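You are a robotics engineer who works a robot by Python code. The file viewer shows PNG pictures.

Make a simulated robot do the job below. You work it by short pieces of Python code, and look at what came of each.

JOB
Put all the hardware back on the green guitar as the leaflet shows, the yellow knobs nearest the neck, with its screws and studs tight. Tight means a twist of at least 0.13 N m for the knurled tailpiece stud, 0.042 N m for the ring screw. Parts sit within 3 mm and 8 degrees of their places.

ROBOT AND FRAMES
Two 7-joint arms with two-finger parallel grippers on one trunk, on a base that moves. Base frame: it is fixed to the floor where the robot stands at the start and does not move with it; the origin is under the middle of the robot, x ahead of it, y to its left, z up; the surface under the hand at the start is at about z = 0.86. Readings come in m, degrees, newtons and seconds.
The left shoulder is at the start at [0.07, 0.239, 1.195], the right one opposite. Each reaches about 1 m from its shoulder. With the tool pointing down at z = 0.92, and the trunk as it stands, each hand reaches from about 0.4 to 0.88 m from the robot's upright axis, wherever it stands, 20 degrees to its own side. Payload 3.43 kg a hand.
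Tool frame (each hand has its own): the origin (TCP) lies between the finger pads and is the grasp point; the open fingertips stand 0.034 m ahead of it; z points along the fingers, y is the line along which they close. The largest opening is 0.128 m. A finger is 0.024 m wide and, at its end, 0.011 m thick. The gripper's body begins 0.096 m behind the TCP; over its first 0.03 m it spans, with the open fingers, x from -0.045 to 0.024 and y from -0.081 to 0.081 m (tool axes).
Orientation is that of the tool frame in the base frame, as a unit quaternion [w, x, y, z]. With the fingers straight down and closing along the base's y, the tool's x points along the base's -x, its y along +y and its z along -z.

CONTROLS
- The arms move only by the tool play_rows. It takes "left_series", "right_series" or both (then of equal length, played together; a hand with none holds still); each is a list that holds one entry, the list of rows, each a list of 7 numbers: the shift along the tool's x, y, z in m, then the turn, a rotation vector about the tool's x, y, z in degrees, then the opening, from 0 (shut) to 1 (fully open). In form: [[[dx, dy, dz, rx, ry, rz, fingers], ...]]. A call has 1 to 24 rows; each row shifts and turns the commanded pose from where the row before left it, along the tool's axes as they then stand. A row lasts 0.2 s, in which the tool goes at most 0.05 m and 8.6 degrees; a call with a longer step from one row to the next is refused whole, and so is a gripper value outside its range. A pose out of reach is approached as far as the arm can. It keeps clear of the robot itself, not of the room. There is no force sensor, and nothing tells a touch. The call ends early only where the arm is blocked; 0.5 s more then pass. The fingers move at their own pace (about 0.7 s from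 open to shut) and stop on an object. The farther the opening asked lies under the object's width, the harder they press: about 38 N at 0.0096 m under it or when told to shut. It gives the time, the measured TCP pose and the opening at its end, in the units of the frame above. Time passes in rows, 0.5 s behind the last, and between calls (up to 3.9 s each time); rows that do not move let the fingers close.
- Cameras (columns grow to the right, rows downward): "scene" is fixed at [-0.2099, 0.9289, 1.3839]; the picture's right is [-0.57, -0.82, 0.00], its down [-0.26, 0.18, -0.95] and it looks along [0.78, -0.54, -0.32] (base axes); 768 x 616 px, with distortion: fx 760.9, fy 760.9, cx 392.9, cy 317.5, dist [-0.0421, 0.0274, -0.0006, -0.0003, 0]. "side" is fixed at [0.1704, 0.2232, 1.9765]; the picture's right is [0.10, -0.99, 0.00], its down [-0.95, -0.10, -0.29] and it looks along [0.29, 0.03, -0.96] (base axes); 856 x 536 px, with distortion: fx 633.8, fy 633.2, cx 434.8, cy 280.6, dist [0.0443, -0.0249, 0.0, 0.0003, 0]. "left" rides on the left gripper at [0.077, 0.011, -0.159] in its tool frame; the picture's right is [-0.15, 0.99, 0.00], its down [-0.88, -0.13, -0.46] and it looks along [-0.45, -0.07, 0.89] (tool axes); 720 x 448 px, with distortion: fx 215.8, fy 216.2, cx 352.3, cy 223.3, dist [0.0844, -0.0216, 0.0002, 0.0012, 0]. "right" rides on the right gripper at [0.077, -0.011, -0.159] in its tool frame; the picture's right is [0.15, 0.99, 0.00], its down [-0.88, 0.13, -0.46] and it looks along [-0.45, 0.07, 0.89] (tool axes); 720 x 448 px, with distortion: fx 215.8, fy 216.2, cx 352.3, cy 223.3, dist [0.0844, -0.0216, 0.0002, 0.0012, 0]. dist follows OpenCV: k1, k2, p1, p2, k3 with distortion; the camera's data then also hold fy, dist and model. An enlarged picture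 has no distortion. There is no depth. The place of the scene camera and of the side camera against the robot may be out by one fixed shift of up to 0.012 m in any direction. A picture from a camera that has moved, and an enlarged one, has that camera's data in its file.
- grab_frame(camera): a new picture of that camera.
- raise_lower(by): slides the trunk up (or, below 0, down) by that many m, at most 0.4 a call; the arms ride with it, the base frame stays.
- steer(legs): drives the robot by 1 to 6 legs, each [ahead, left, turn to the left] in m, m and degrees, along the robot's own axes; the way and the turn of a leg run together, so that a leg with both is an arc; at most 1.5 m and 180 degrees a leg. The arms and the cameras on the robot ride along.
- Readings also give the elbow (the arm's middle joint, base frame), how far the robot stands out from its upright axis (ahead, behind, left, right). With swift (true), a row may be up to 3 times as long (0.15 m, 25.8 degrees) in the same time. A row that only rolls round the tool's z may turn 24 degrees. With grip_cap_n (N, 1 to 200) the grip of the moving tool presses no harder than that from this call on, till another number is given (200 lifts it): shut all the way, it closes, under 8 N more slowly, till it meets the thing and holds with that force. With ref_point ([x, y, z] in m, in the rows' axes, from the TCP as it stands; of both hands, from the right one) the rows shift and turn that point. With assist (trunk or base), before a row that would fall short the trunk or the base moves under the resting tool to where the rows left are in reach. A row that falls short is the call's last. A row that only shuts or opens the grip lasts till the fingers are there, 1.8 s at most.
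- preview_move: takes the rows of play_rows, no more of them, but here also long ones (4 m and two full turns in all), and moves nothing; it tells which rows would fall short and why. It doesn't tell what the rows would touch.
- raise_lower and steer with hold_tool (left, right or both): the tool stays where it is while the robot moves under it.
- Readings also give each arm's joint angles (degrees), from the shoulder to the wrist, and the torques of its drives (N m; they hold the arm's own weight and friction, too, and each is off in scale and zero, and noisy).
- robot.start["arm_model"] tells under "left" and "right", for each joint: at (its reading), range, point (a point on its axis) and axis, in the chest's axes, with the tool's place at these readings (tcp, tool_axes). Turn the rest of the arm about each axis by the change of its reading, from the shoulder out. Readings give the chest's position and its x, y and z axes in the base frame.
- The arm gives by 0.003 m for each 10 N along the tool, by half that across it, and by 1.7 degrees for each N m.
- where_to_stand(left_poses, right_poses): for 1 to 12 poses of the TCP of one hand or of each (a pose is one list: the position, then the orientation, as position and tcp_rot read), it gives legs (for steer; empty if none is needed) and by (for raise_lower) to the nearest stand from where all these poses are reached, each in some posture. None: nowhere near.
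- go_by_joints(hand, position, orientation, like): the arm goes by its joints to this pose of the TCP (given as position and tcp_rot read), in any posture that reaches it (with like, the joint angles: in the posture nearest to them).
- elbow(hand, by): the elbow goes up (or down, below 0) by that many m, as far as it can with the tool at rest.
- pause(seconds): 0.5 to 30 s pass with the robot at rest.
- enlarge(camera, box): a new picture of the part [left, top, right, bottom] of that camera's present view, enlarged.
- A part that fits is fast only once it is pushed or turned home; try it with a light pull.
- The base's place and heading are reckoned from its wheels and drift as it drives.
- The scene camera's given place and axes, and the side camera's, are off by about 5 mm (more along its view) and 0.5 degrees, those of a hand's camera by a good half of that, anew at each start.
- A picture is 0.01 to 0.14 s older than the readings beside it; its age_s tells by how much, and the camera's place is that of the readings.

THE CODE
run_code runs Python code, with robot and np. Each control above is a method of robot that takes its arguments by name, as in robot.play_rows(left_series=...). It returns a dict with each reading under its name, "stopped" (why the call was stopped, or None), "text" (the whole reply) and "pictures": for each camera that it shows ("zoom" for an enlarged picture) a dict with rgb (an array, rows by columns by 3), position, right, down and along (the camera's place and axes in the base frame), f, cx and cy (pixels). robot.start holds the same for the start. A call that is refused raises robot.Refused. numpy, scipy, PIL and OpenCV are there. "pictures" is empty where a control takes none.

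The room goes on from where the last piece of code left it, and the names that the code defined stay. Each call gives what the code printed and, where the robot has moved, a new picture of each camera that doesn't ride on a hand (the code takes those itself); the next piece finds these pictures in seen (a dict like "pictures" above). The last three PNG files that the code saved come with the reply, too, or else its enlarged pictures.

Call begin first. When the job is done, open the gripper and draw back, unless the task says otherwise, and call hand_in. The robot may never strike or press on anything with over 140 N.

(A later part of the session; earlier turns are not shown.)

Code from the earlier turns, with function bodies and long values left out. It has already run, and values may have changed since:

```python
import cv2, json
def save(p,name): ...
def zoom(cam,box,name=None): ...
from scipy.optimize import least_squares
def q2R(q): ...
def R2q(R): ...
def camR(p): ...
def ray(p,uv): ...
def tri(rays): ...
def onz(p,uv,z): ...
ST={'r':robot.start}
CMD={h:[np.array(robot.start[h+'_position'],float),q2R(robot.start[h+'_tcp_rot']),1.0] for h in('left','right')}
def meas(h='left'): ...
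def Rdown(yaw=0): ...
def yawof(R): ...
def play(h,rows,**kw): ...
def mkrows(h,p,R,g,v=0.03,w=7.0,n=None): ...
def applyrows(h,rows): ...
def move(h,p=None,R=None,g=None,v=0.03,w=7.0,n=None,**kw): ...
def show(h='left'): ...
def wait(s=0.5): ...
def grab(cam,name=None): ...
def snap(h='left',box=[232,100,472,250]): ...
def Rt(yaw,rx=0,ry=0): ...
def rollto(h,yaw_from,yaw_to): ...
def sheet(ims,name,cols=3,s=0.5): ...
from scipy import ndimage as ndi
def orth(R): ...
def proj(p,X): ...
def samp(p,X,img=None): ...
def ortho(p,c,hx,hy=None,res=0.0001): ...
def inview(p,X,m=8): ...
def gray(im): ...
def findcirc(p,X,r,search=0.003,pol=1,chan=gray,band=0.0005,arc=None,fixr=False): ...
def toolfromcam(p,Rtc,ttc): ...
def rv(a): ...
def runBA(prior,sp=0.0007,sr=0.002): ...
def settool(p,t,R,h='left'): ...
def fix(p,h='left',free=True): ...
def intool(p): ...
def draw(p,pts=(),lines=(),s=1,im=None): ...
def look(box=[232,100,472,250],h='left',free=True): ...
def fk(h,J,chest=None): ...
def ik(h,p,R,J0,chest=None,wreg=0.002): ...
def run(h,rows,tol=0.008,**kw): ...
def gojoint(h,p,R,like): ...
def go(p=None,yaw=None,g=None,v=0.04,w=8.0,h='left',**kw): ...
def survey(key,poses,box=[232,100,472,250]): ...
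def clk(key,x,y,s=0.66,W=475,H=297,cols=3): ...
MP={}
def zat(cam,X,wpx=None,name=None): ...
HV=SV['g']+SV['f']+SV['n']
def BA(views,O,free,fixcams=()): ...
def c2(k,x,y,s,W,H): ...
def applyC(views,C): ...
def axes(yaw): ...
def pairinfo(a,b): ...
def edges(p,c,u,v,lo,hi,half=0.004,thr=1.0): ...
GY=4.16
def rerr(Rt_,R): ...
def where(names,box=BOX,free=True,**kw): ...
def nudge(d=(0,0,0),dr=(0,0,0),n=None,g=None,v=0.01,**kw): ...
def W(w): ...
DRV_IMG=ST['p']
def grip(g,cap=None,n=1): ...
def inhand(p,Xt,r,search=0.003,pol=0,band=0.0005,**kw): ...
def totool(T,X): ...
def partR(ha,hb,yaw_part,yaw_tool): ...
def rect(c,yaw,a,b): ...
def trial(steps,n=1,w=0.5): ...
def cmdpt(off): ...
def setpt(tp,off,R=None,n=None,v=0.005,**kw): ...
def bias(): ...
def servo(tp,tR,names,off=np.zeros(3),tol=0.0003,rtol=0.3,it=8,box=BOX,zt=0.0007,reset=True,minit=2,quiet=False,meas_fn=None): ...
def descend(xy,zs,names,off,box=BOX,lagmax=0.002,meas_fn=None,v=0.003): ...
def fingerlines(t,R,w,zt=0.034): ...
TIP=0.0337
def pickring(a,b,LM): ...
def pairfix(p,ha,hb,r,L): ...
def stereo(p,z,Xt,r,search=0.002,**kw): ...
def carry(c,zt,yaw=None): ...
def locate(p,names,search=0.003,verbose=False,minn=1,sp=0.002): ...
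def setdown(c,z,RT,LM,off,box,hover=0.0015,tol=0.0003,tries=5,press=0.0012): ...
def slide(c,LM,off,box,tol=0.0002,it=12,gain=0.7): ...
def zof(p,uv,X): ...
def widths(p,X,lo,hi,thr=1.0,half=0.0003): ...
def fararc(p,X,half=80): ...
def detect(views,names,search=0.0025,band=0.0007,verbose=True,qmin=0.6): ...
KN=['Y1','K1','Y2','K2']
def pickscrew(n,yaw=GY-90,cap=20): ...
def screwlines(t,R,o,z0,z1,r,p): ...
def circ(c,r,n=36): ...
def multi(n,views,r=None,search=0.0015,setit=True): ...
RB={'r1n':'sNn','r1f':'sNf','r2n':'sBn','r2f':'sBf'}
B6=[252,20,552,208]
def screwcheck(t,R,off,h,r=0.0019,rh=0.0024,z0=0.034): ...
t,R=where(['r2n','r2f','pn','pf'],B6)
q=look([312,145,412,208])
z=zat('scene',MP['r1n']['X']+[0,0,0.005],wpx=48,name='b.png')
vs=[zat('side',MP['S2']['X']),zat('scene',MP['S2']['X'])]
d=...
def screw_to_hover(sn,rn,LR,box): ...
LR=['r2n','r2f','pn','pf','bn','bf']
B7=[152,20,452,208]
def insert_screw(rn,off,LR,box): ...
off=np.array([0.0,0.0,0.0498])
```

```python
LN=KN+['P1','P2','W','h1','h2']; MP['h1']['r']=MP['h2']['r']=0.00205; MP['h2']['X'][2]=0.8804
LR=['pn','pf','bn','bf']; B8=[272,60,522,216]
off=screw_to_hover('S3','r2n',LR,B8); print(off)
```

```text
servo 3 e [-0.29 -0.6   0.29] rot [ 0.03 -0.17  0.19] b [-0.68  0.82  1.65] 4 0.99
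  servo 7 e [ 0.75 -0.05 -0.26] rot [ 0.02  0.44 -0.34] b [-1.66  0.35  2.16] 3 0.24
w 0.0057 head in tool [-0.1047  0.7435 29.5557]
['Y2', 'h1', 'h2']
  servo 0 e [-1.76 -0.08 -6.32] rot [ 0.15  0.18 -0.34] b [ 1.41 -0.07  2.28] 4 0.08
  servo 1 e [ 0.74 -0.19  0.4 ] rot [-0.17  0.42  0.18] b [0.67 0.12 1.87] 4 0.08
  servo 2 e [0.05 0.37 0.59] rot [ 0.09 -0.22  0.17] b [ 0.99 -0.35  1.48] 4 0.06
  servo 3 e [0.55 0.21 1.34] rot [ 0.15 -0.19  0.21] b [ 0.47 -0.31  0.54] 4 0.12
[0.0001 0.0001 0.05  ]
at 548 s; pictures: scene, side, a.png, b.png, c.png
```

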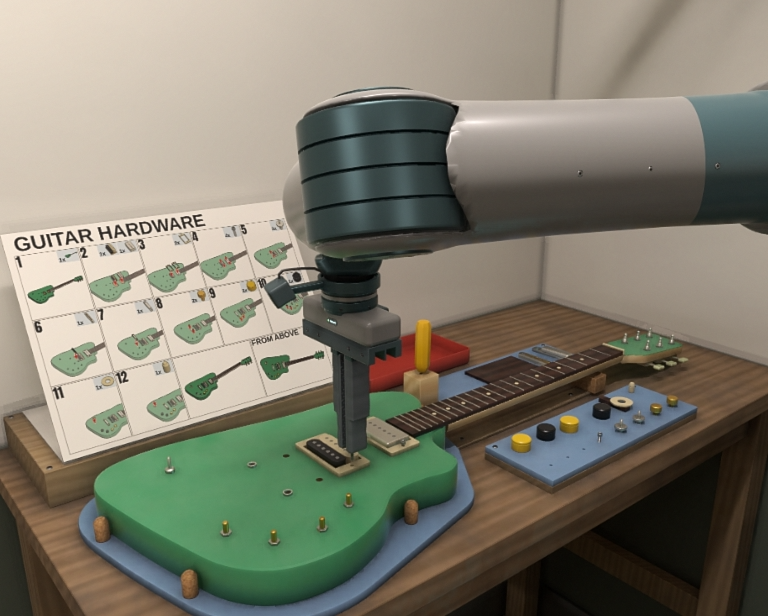

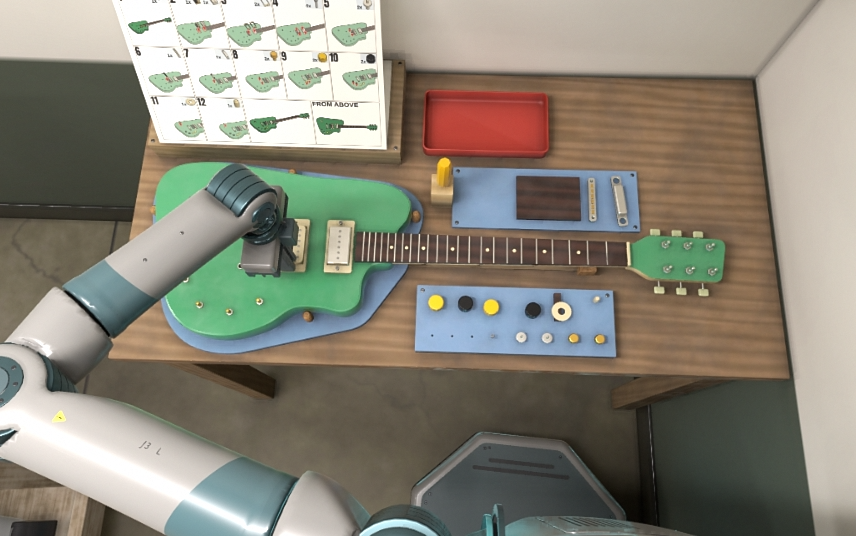

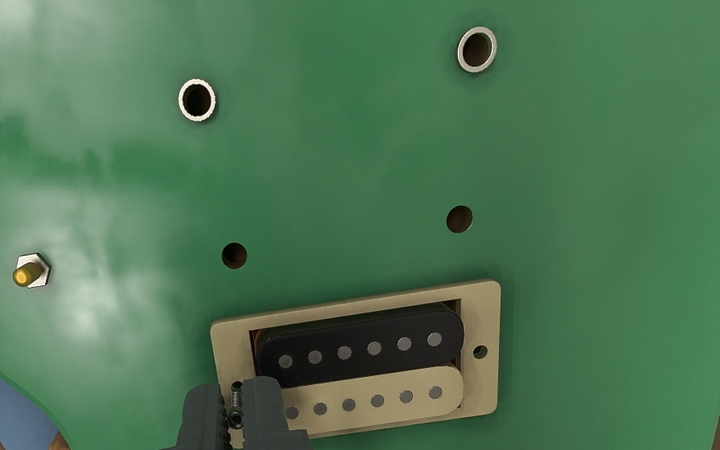

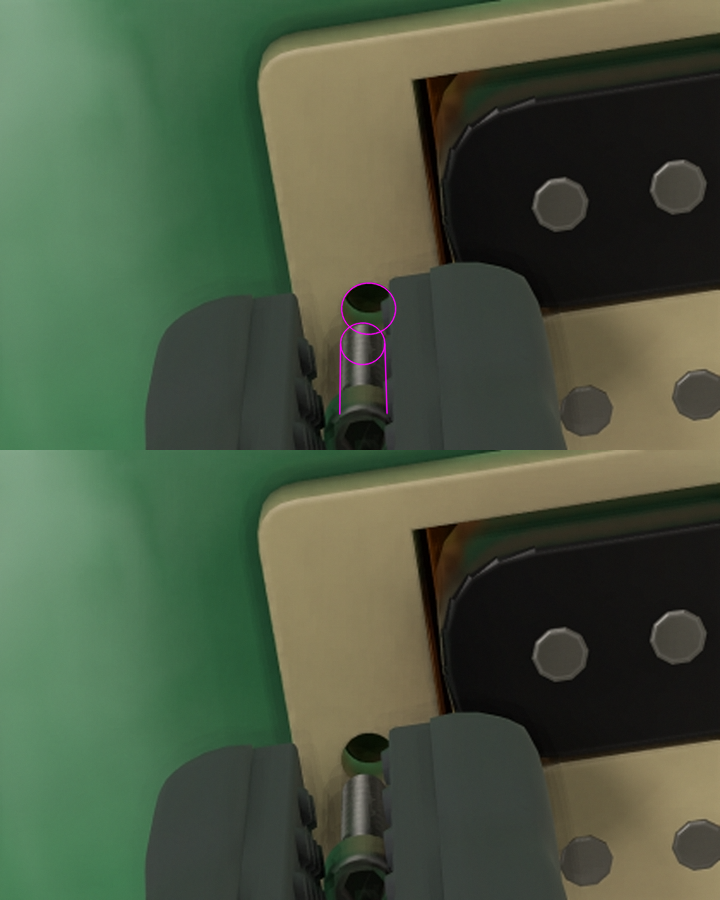

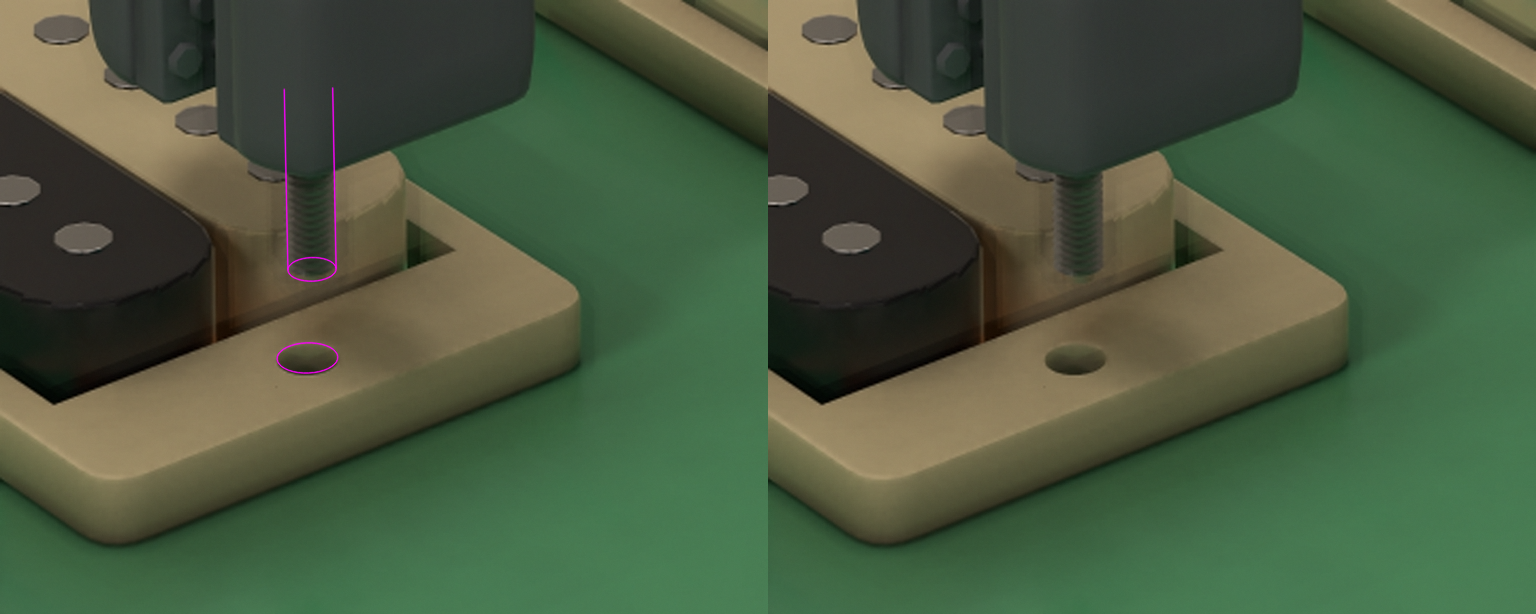

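```python
off=np.array([0.0002,0.0001,0.0501])
ok=insert_screw('r2n',off,LR,B8)
t,R=where(LR,B8); d=findcirc(ST['p'],MP['r2f']['X'],0.0024,0.0015,pol=0); print(((d['X']-MP['sBf']['X'])*1e3).round(2),d['q'])
if d['q']>0.8: MP['r2f']['X']=d['X']
```

```text
servo 0 e [ 0.64 -0.02 -6.03] rot [ 0.15 -0.19  0.21] b [ 0.47 -0.31  0.55] 4 0.14
  servo 1 e [0.44 0.56 0.85] rot [ 0.07 -0.22  0.2 ] b [ 0.36 -0.75  0.49] 4 0.1
  servo 2 e [0.4  0.18 0.76] rot [-0.21  0.06  0.11] b [ 0.33 -0.46  0.45] 4 0.16
  servo 3 e [ 0.16  0.57 -0.47] rot [-0.25  0.11  0.19] b [ 0.39 -0.92  1.37] 4 0.1
  z cmd 0.9215 act 0.9216 dev [-0.46  0.09  0.13] tilt [ 0.04 -0.04 -0.34] w 0.0057 4
  z cmd 0.9190 act 0.9193 dev [-0.01  0.27  0.34] tilt [ 0.02 -0.02 -0.35] w 0.0057 4
  z cmd 0.9170 act 0.9169 dev [-0.38  0.66 -0.12] tilt [ 0.   -0.09 -0.31] w 0.0057 4
  z cmd 0.9155 act 0.9160 dev [-0.13  0.19  0.53] tilt [ 0.05  0.02 -0.4 ] w 0.0057 4
  z cmd 0.9136 act 0.9137 dev [-0.35  0.54  0.14] tilt [-0.05 -0.02 -0.38] w 0.0057 4
[-0.14  0.16  6.03] 1.0
at 562 s; pictures: scene, side, b.png, c.png, a.png
```

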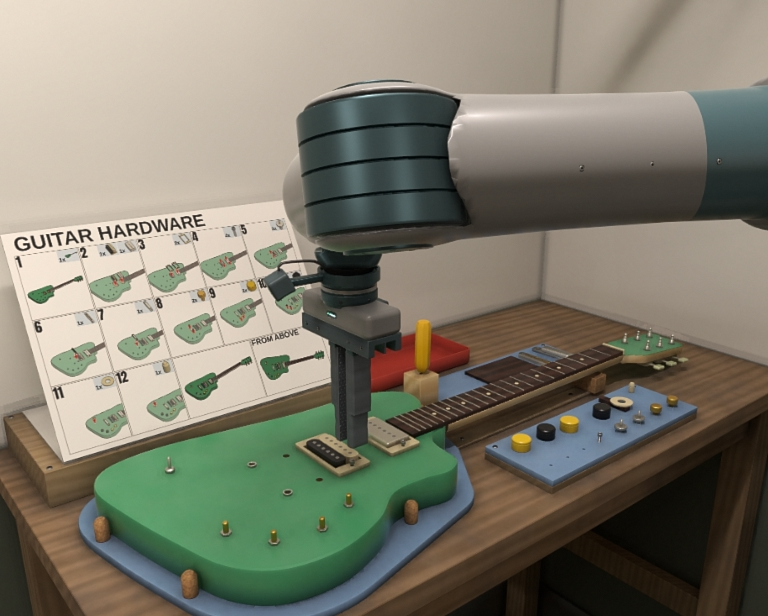

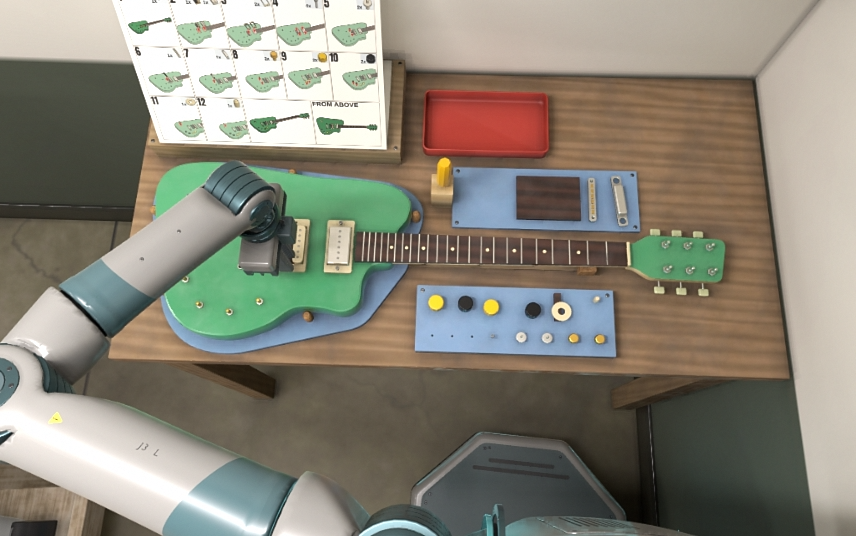

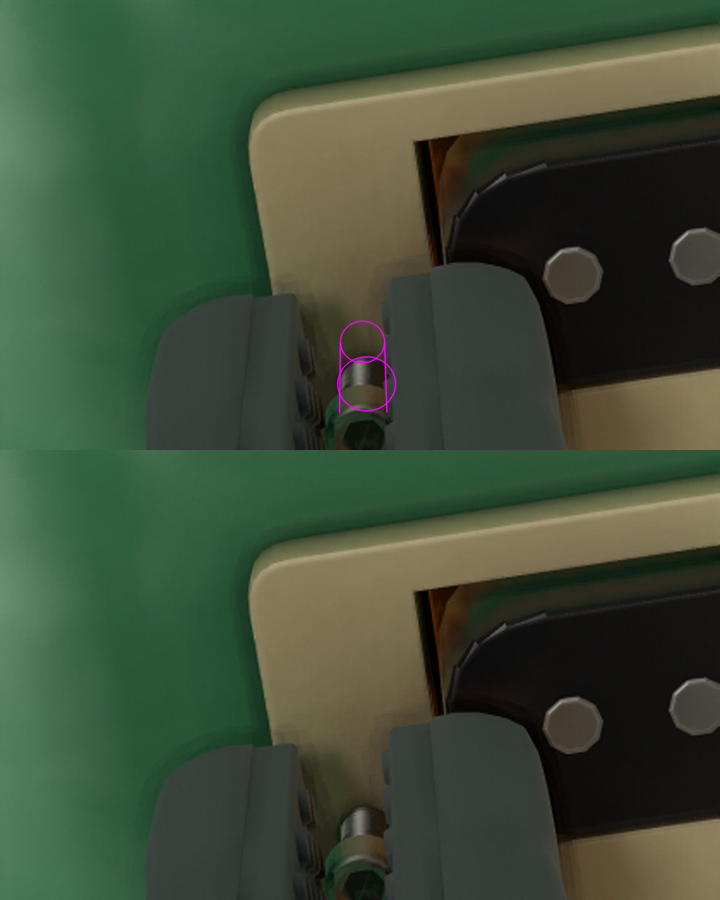

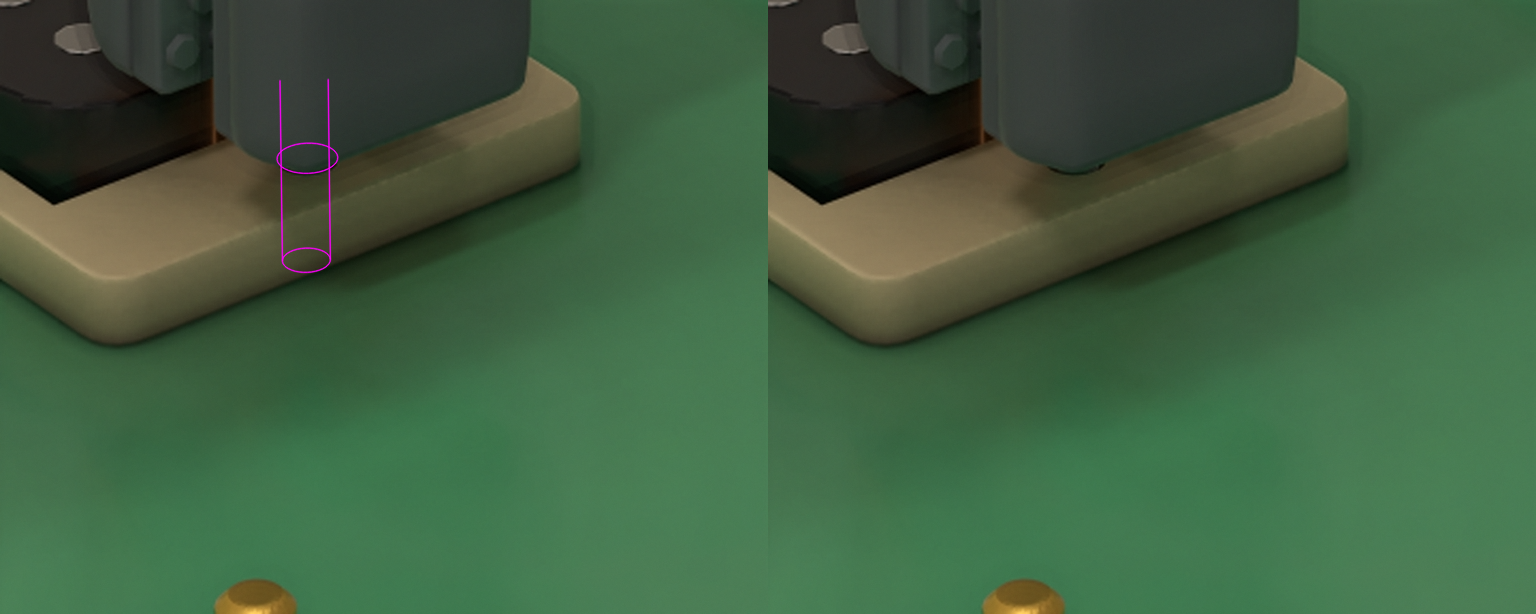

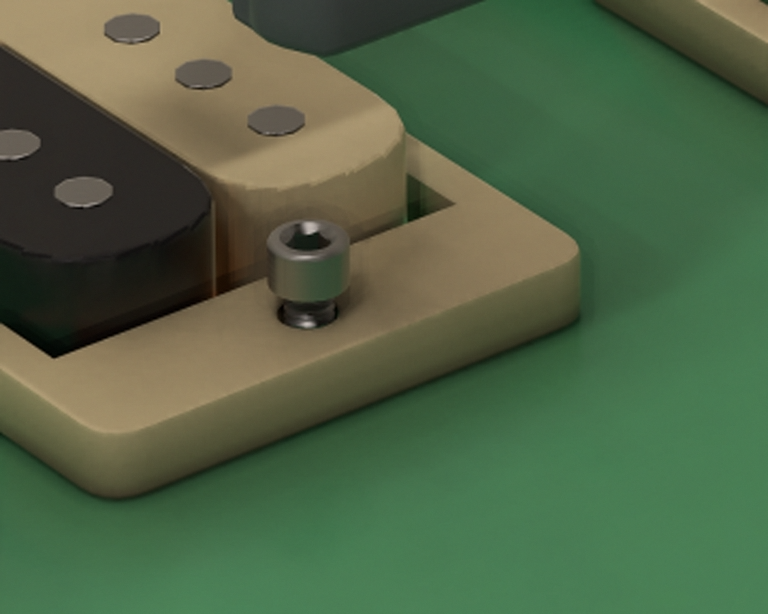

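```python
MP['h3']['X'][2]=0.8804; LN=KN+['P1','P2','W','h1','h2','h3']
B9=[182,60,432,216]
off=screw_to_hover('S4','r2f',LR,B9); print(off)
```

```text
servo 3 e [ 0.37  0.57 -0.67] rot [-0.16 -0.12 -0.37] b [ 0.13 -0.39 -0.15] 5 0.9
  servo 1 e [ 0.39  0.03 -0.5 ] rot [0.05 0.1  0.1 ] b [ 0.02  0.01 -0.16] 5 0.86
w 0.0058 head in tool [-0.2891  0.0475 30.1387]
['K1', 'Y2', 'h2', 'h3']
  servo 0 e [-1.44  0.02 -3.82] rot [ 0.38 -0.15  0.1 ] b [1.29 0.24 0.35] 4 0.12
  servo 1 e [ 0.31 -0.55 -0.4 ] rot [-0.04  0.2   0.14] b [0.98 0.79 0.75] 4 0.17
  servo 2 e [-0.02 -0.04 -0.43] rot [-0.05  0.2   0.14] b [1.16 0.56 0.98] 4 0.19
  servo 3 e [ 0.24  0.36 -0.17] rot [0.02 0.19 0.11] b [0.9  0.17 0.86] 4 0.11
[-0.0001  0.0001  0.0505]
at 589 s; pictures: scene, side, a.png, b.png, c.png
```

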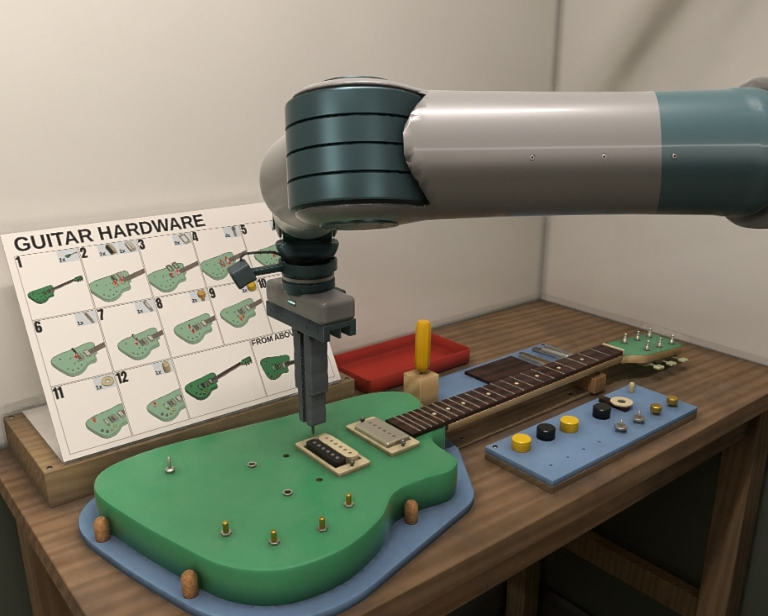

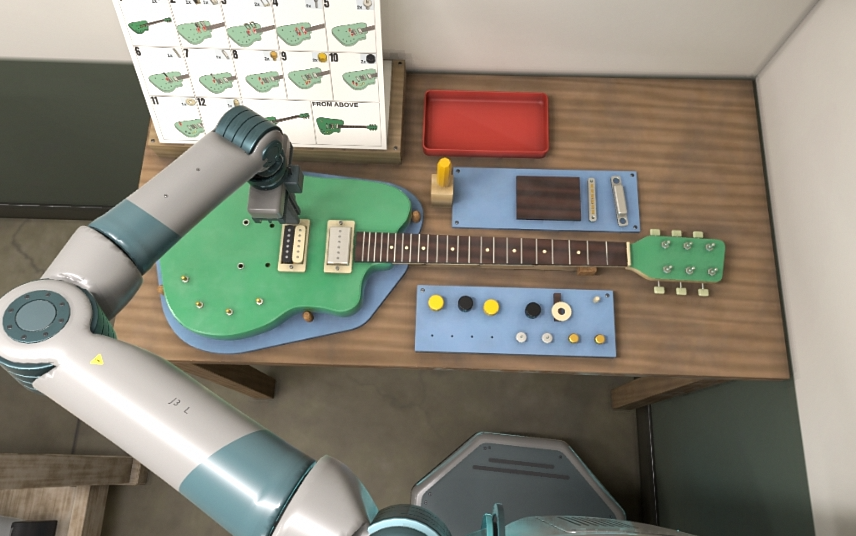

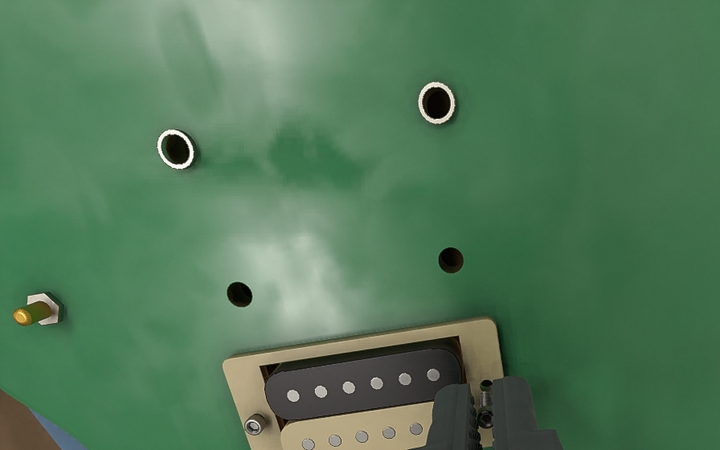

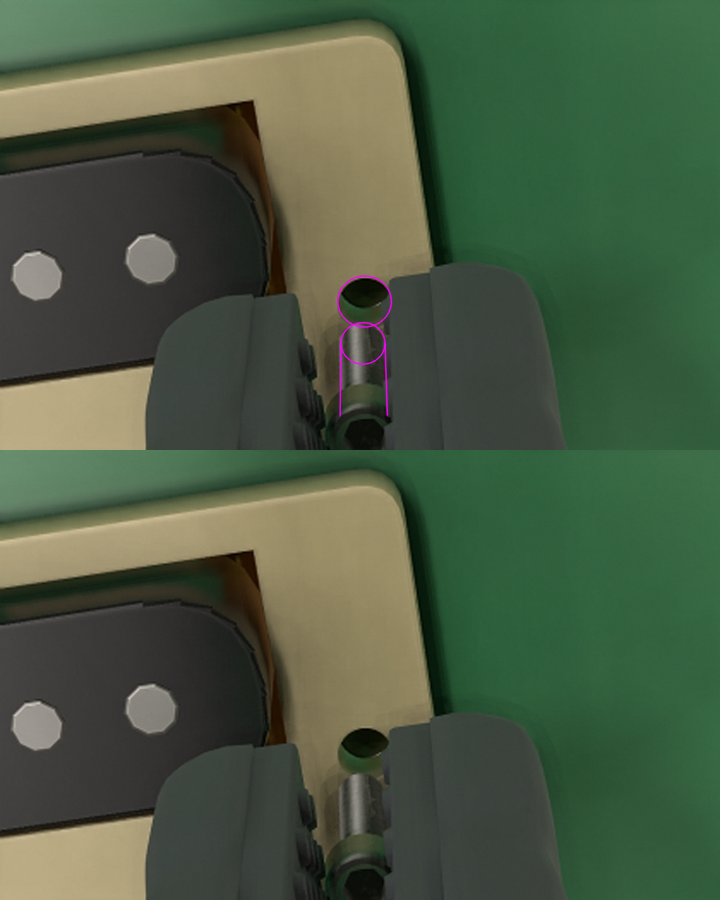

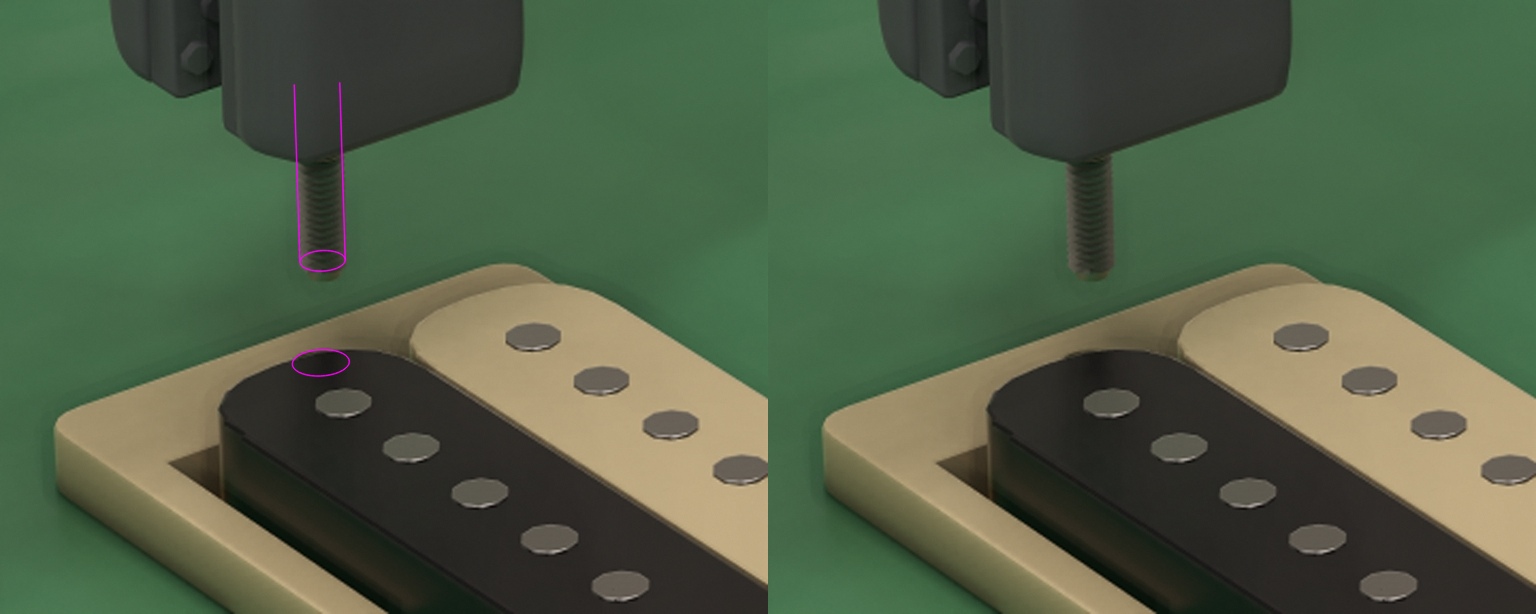

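```python
off=np.array([-0.0001,0.0,0.0515]); MP['h4']['X'][2]=0.8804
ok=insert_screw('r2f',off,LR,B9)
if ok:
    go([0.54,0.50,1.10]); wait()
    DV=[zat('scene',[0.664,0.255,0.96],wpx=110,name='b.png'),zat('side',[0.664,0.255,0.97],wpx=100,name='c.png')]
```

```text
servo 0 e [ 0.41  0.3  -6.7 ] rot [0.02 0.19 0.11] b [0.9  0.17 0.86] 4 0.11
  servo 1 e [ 0.03 -0.21  0.29] rot [-0.04  0.21  0.09] b [1.01 0.59 0.48] 4 0.06
  z cmd 0.9215 act 0.9213 dev [-0.45  0.35 -0.21] tilt [-0.14 -0.12 -0.46] w 0.0058 4
  z cmd 0.9190 act 0.9188 dev [-0.47 -0.32 -0.23] tilt [-0.13 -0.13 -0.43] w 0.0058 4
  z cmd 0.9170 act 0.9167 dev [-0.75  0.35 -0.32] tilt [-0.13 -0.12 -0.4 ] w 0.0058 4
  z cmd 0.9155 act 0.9166 dev [-0.64  0.37  1.13] tilt [-0.13 -0.07 -0.39] w 0.0058 4
  z cmd 0.9122 act 0.9117 dev [-0.2  -0.58 -0.52] tilt [-0.01 -0.1  -0.39] w 0.0058 4
at 600 s; pictures: scene, side, a.png, b.png, c.png
```

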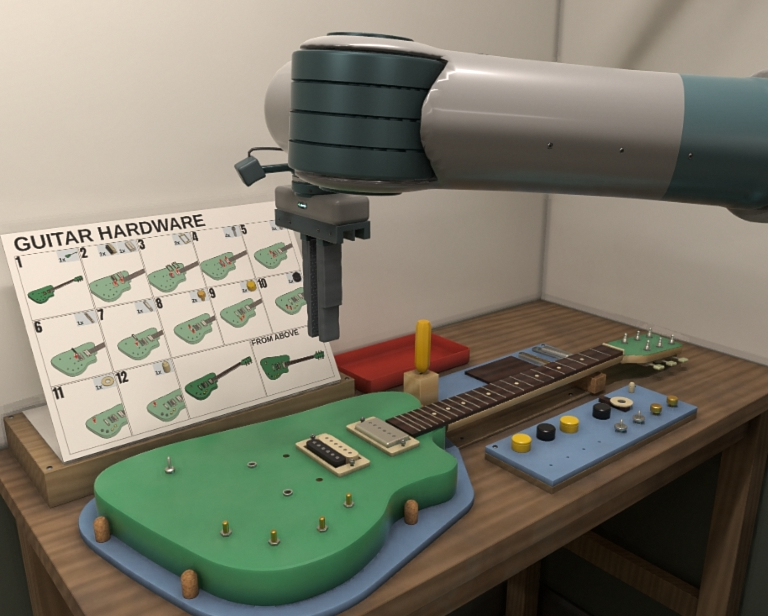

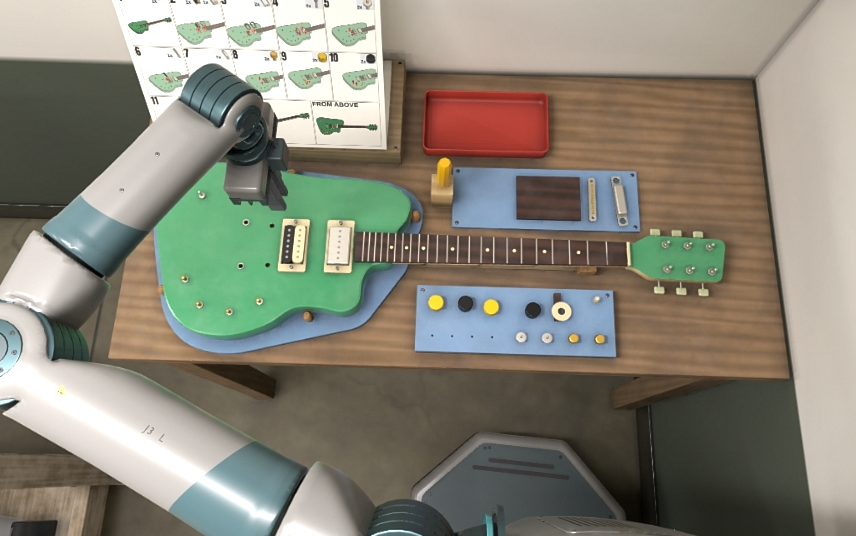

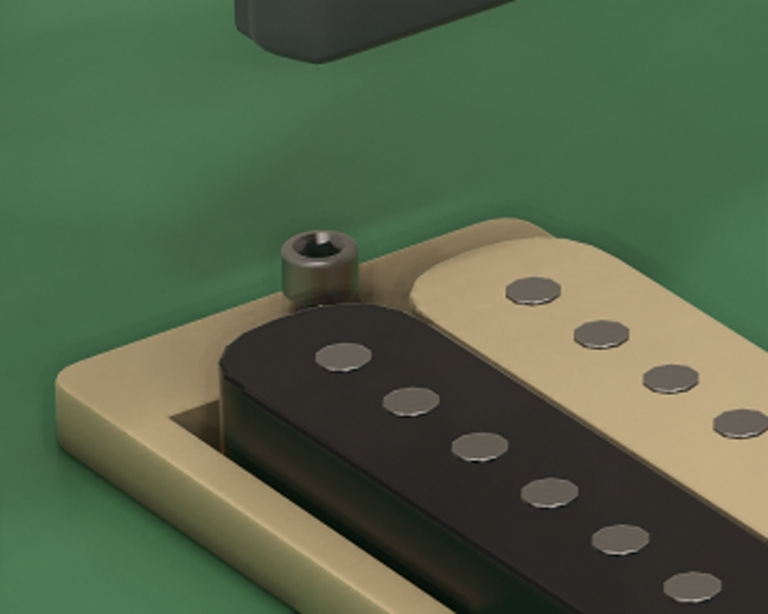

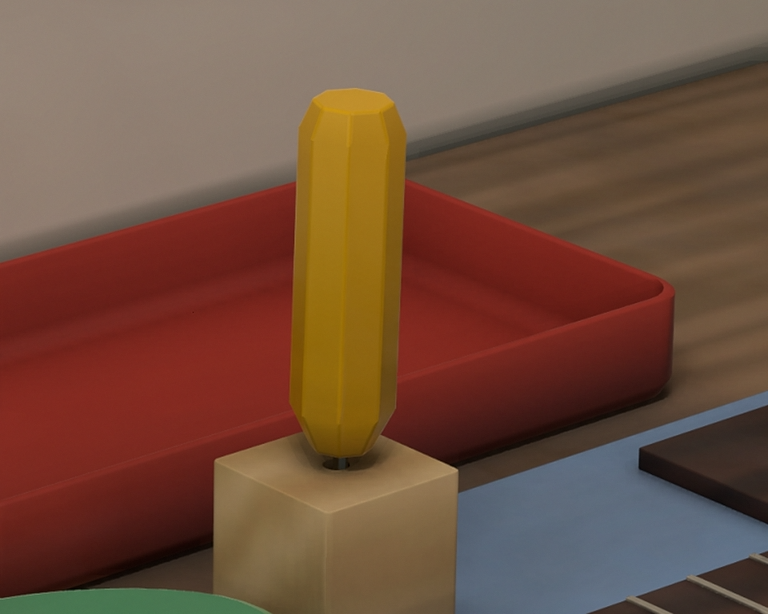

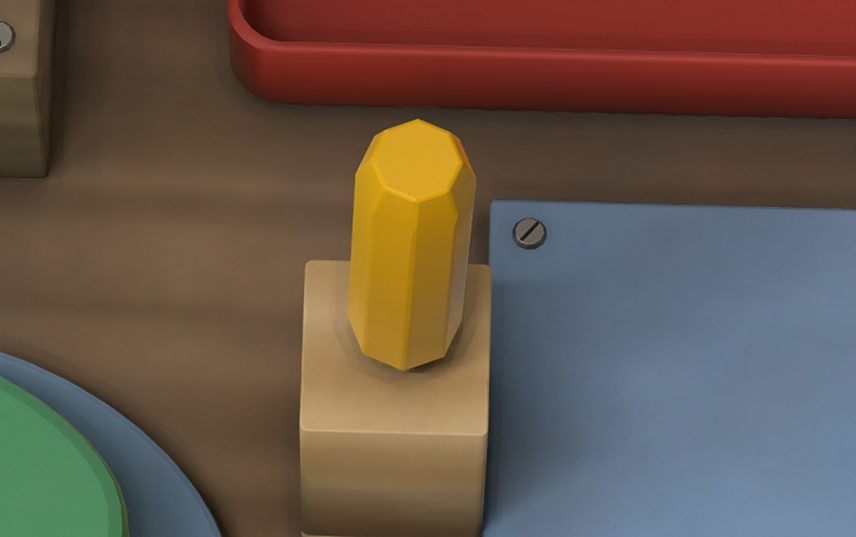

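```python
zc,zs=DV
top,e=tri([ray(zc,(353,101)),ray(zs,(417.4,161))]); print('top',top,e)
low,e=tri([ray(zc,(343,405)),ray(zs,(405.5,320))]); print('low',low,e)
ax=(top-low)/np.linalg.norm(top-low); print('axis',ax,np.degrees(np.arccos(ax[2])))
V=np.array([onz(zs,uv,top[2]) for uv in[(418,119),(448,133),(462,163),(449,191),(417,202),(386,189),(372,160),(387,131)]])
d=V-V.mean(0); print(np.linalg.norm(d,axis=1)*1e3,np.degrees(np.arctan2(d[:,1],d[:,0]))%45)
for zz in(0.94,0.96,0.98,0.995):
    X=top+ax*(zz-top[2])/ax[2]; print(zz,widths(zc,X,-0.016,0.016,1.0,0.001))
# stand
a=[onz(zs,uv,0.9186) for uv in[(306,261),(491,266),(487,435),(301,430)]]
c,e=tri([ray(zc,(331,513)),ray(zs,(301,430))]); print('corner',c,e)
a=np.array([onz(zs,uv,c[2]) for uv in[(306,261),(491,266),(487,435),(301,430)]]); print(a,a.mean(0)); STAND=a.mean(0)
print('hole',onz(zc,(341,463),c[2]))
for n,uv in(('mf1',None),('mf2',None),('mf3',None)): MP[n]['r']=0.0035
vs=[zat('side',[0.67,0.16,0.89]),DRV_IMG,HV[5],HV[9]]
for n in('mf1','mf2'): multi(n,vs,search=0.002)
```

```text
top [0.664  0.2542 1.0064] [np.float64(4.0333248320171746e-05), np.float64(4.033324832033038e-05)]
low [0.6637 0.2558 0.9346] [np.float64(0.0001234570468980577), np.float64(0.0001234570468979007)]
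axis [ 0.0049 -0.0217  0.9998] 1.2751953931012974
[9.16   8.6078 8.8158 9.0117 8.9197 8.6997 8.9568 8.8584] [4.8683 5.9506 2.9492 4.3858 5.1722 5.3636 4.5256 3.3193]
0.94 [(-11.75, 3.0), (-8.0, 3.4), (0.45, 1.2), (1.45, 1.2), (9.45, 3.0), (12.35, 3.8)]
0.96 [(-11.8, 5.5), (-11.45, 2.2), (-8.15, 2.6), (-7.4, 1.5), (0.45, 1.0), (9.3, 2.5), (12.25, 5.5)]
0.98 [(-11.85, 6.0), (-8.2, 2.0), (-7.45, 2.0), (0.9, 1.6), (8.65, 1.8), (9.3, 1.4), (11.75, 3.3), (12.2, 11.1)]
0.995 [(-14.8, 1.0), (-11.85, 5.6), (-7.85, 2.7), (0.75, 2.2), (8.6, 2.3), (9.25, 1.2), (11.95, 6.0)]
corner [0.6423 0.2755 0.9207] [np.float64(0.00027201438411510794), np.float64(0.00027201438411505715)]
[[0.6817 0.2787 0.9207]
 [0.6845 0.2393 0.9207]
 [0.6454 0.2364 0.9207]
 [0.6426 0.2756 0.9207]] [0.6635 0.2575 0.9207]
hole [0.6636 0.2563 0.9207]
mf1 views 0
mf2 views 0
at 600 s; pictures: 1219_zoom.png
```

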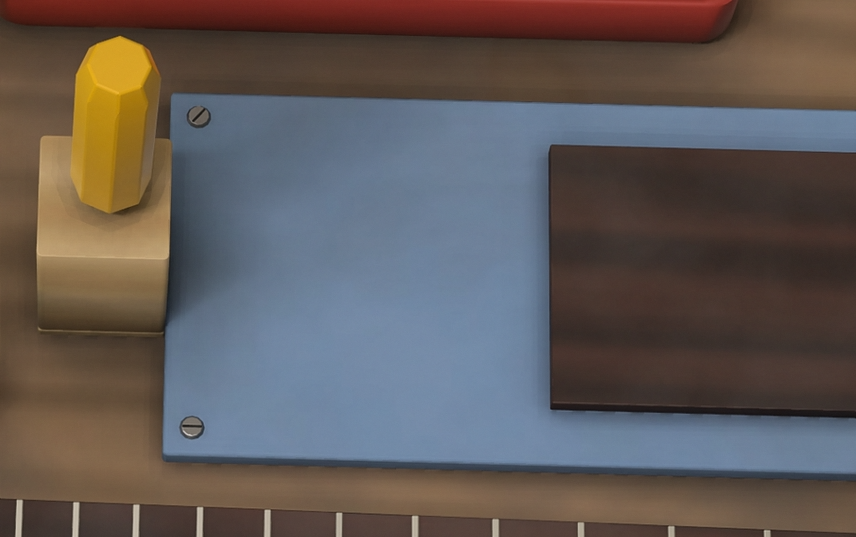

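```python
vs=[zat('side',[0.67,0.16,0.89]),zat('scene',[0.67,0.2,0.89])]
for n,uv in(('mf1',(191.5,427)),('mf2',(198.5,116.5))):
    X=onz(vs[0],uv,0.8703); d=findcirc(vs[0],X,0.0035,0.001,pol=0,band=0.0007); print(n,X,d['X'],d['r'],d['q']); MP[n].update(X=d['X'],r=d['r'])
def align(R,zdir):
    a=np.cross(R[:,2],zdir); return rv(a/np.linalg.norm(a)*np.arcsin(np.linalg.norm(a)))@R if np.linalg.norm(a)>1e-9 else R
RD=align(Rdown(-18),-ax)
go([0.56,0.40,1.10],-18,g=W(0.040)); go([top[0],top[1],1.10]); 
move('left',top+ax*0.05+[0.0015,0,0],RD,v=0.02); wait()
def octa(c,r,R=np.eye(3),a0=4.5): return [np.array(c)+r*np.array([np.cos(np.radians(a0+45*i)),np.sin(np.radians(a0+45*i)),0]) for i in range(9)]
p=look([252,100,492,250])
O=detect([p],['mf1','mf2'],search=0.003,qmin=0.3)
save(draw(p,lines=[octa(top,0.0089),circ(MP['mf1']['X'],.0035),circ(MP['mf2']['X'],.0035)],s=1.6),'a.png')
```

```text
mf1 [0.6125 0.2248 0.8703] [0.613  0.2249 0.8703] 0.003405744430764412 0.6805555555555556
mf2 [0.718  0.2324 0.8703] [0.7182 0.2322 0.8703] 0.0035282935728935382 0.5
0  mf1:[0.1 0.3]q0.54
at 606 s; pictures: scene, side, a.png
```

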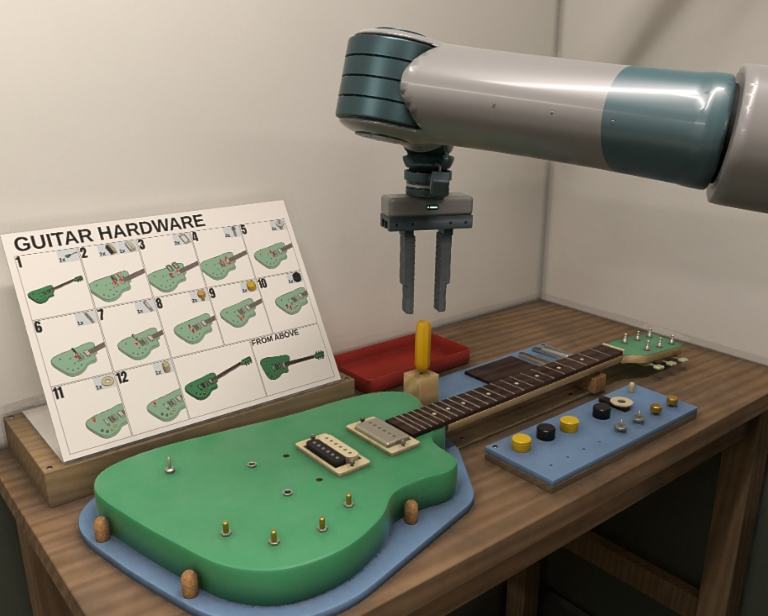

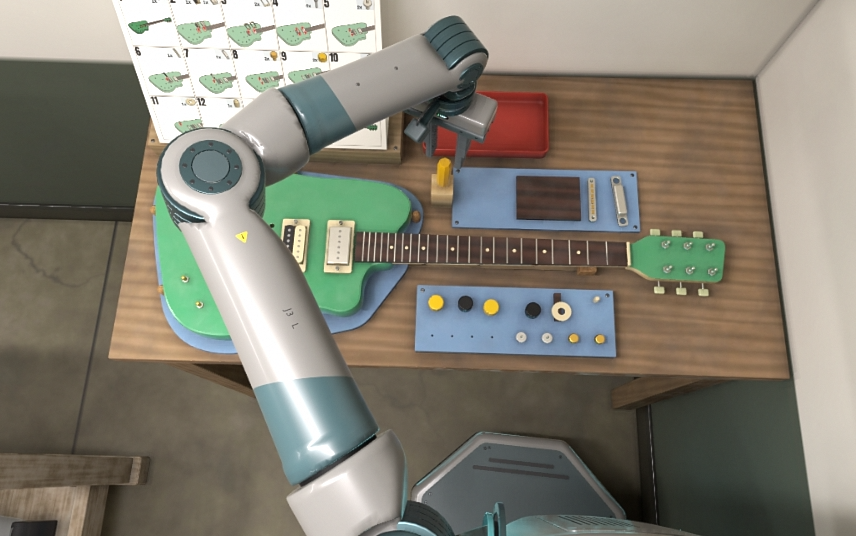

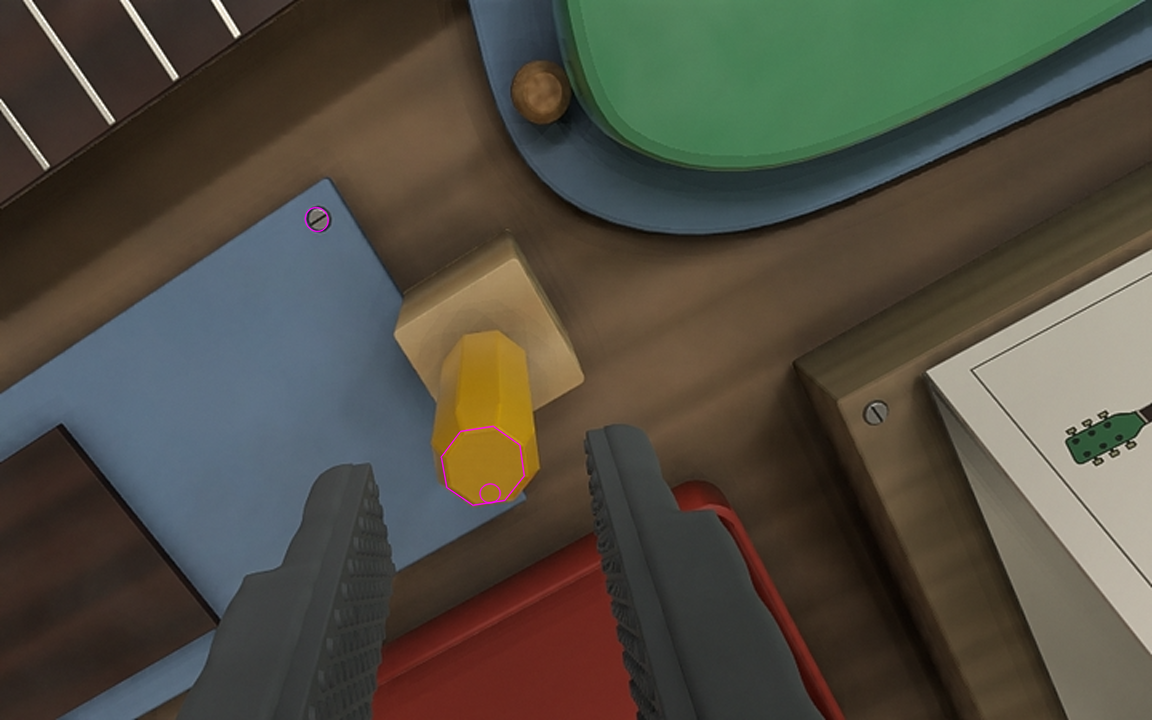

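```python
def drvpts(topp,axis,a0,R0):
    """vertices of the handle; R0: frame whose x,y give the zero of a0"""
    e1=R0[:,0]-axis*(R0[:,0]@axis); e1/=np.linalg.norm(e1); e2=np.cross(axis,e1); P=[]
    for dz,r in((0,.0088),(.0072,.012),(.0718,.012)):
        for i in range(8):
            a=np.radians(a0+45*i); P.append(topp-axis*dz+r*(np.cos(a)*e1+np.sin(a)*e2))
    return np.array(P)
def yel(im): 
    im=im.astype(np.float32); return (im[...,0]-im[...,2])/(im.sum(-1)+30)*255
def silfit(p,fn,x0,sig,chan,band=10,thr=2.0,iters=3):
    img=ndi.gaussian_filter(chan(p['rgb']),1.0); x=np.array(x0,float); H_,W_=img.shape
    for it in range(iters):
        uv=proj(p,fn(x)); hull=cv2.convexHull(uv.astype(np.float32),returnPoints=False).ravel(); cen=uv[hull].mean(0); obs=[]
        for a,b in zip(hull,np.roll(hull,-1)):
            L=np.linalg.norm(uv[b]-uv[a])
            if L<3: continue
            n=np.array([uv[b][1]-uv[a][1],uv[a][0]-uv[b][0]])/L
            if n@(uv[a]-cen)<0: n=-n
            for f in np.linspace(0.15,0.85,max(1,int(L/4))):
                c=uv[a]*(1-f)+uv[b]*f; s=np.arange(-band,band+.01,0.25); Q=c+s[:,None]*n
                if Q.min()<1 or Q[:,0].max()>W_-2 or Q[:,1].max()>H_-2: continue
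                g=-np.gradient(ndi.map_coordinates(img,[Q[:,1],Q[:,0]],order=3,prefilter=False))*4; k=np.argmax(g)
                if g[k]>thr and 0<k<len(s)-1: obs.append((a,b,f,n,Q[k]))
        if len(obs)<10: return None,None
        A=np.array([o[0] for o in obs]);B=np.array([o[1] for o in obs]);Fr=np.array([o[2] for o in obs])[:,None];N=np.array([o[3] for o in obs]);Q=np.array([o[4] for o in obs])
        def res(y):
            uv=proj(p,fn(y)); return np.r_[((uv[A]*(1-Fr)+uv[B]*Fr-Q)*N).sum(1)/0.5,(y-x0)/np.array(sig)*2]
        so=least_squares(res,x,loss='cauchy'); x=so.x; band=max(3,band/2)
    return x,(len(obs),float(np.median(np.abs(so.fun[:len(obs)]))*0.5))
def drv_in_tool(p,x0,sig=(3,3,1.0,1,1,3)):
    """x: top xyz (mm), lean about (deg x, deg y), roll deg"""
    def fn(x):
        a=-np.array([np.radians(x[3]),np.radians(x[4]),1.]); return drvpts(x[:3]*1e-3,a/np.linalg.norm(a),x[5],np.eye(3))
    x,q=silfit(intool(p),fn,np.array(x0,float),sig,yel); return x,q,fn
B10=[272,150,432,250]
move('left',top-ax*0.0364+[0.0015,0,0],RD,v=0.012); wait(); show()
p=look([252,160,452,285]); t,R=p['T']; x0=np.r_[totool(p['T'],top)*1e3,0,0,22.5]; print(x0)
x,q,fn=drv_in_tool(p,x0); print(x,q)
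save(draw(intool(p),pts=fn(x),s=1.6),'a.png')
```

```text
left t 608.7 pos [0.666  0.254  0.9687] err mm [ 0.6683 -0.9923 -1.2704] rot err [-0.27  0.03  0.06] w 0.0396 J [92.8, 36.7, -111.4, 87.6, 92.5, -71.3, 32.2]
[  1.4681  -0.4097 -36.7622   0.       0.      22.5   ]
[ -0.1862  -0.0155 -36.501    1.1359   0.2424  21.8692] (113, 0.2362036811833799)
at 609 s; pictures: scene, side, a.png
```

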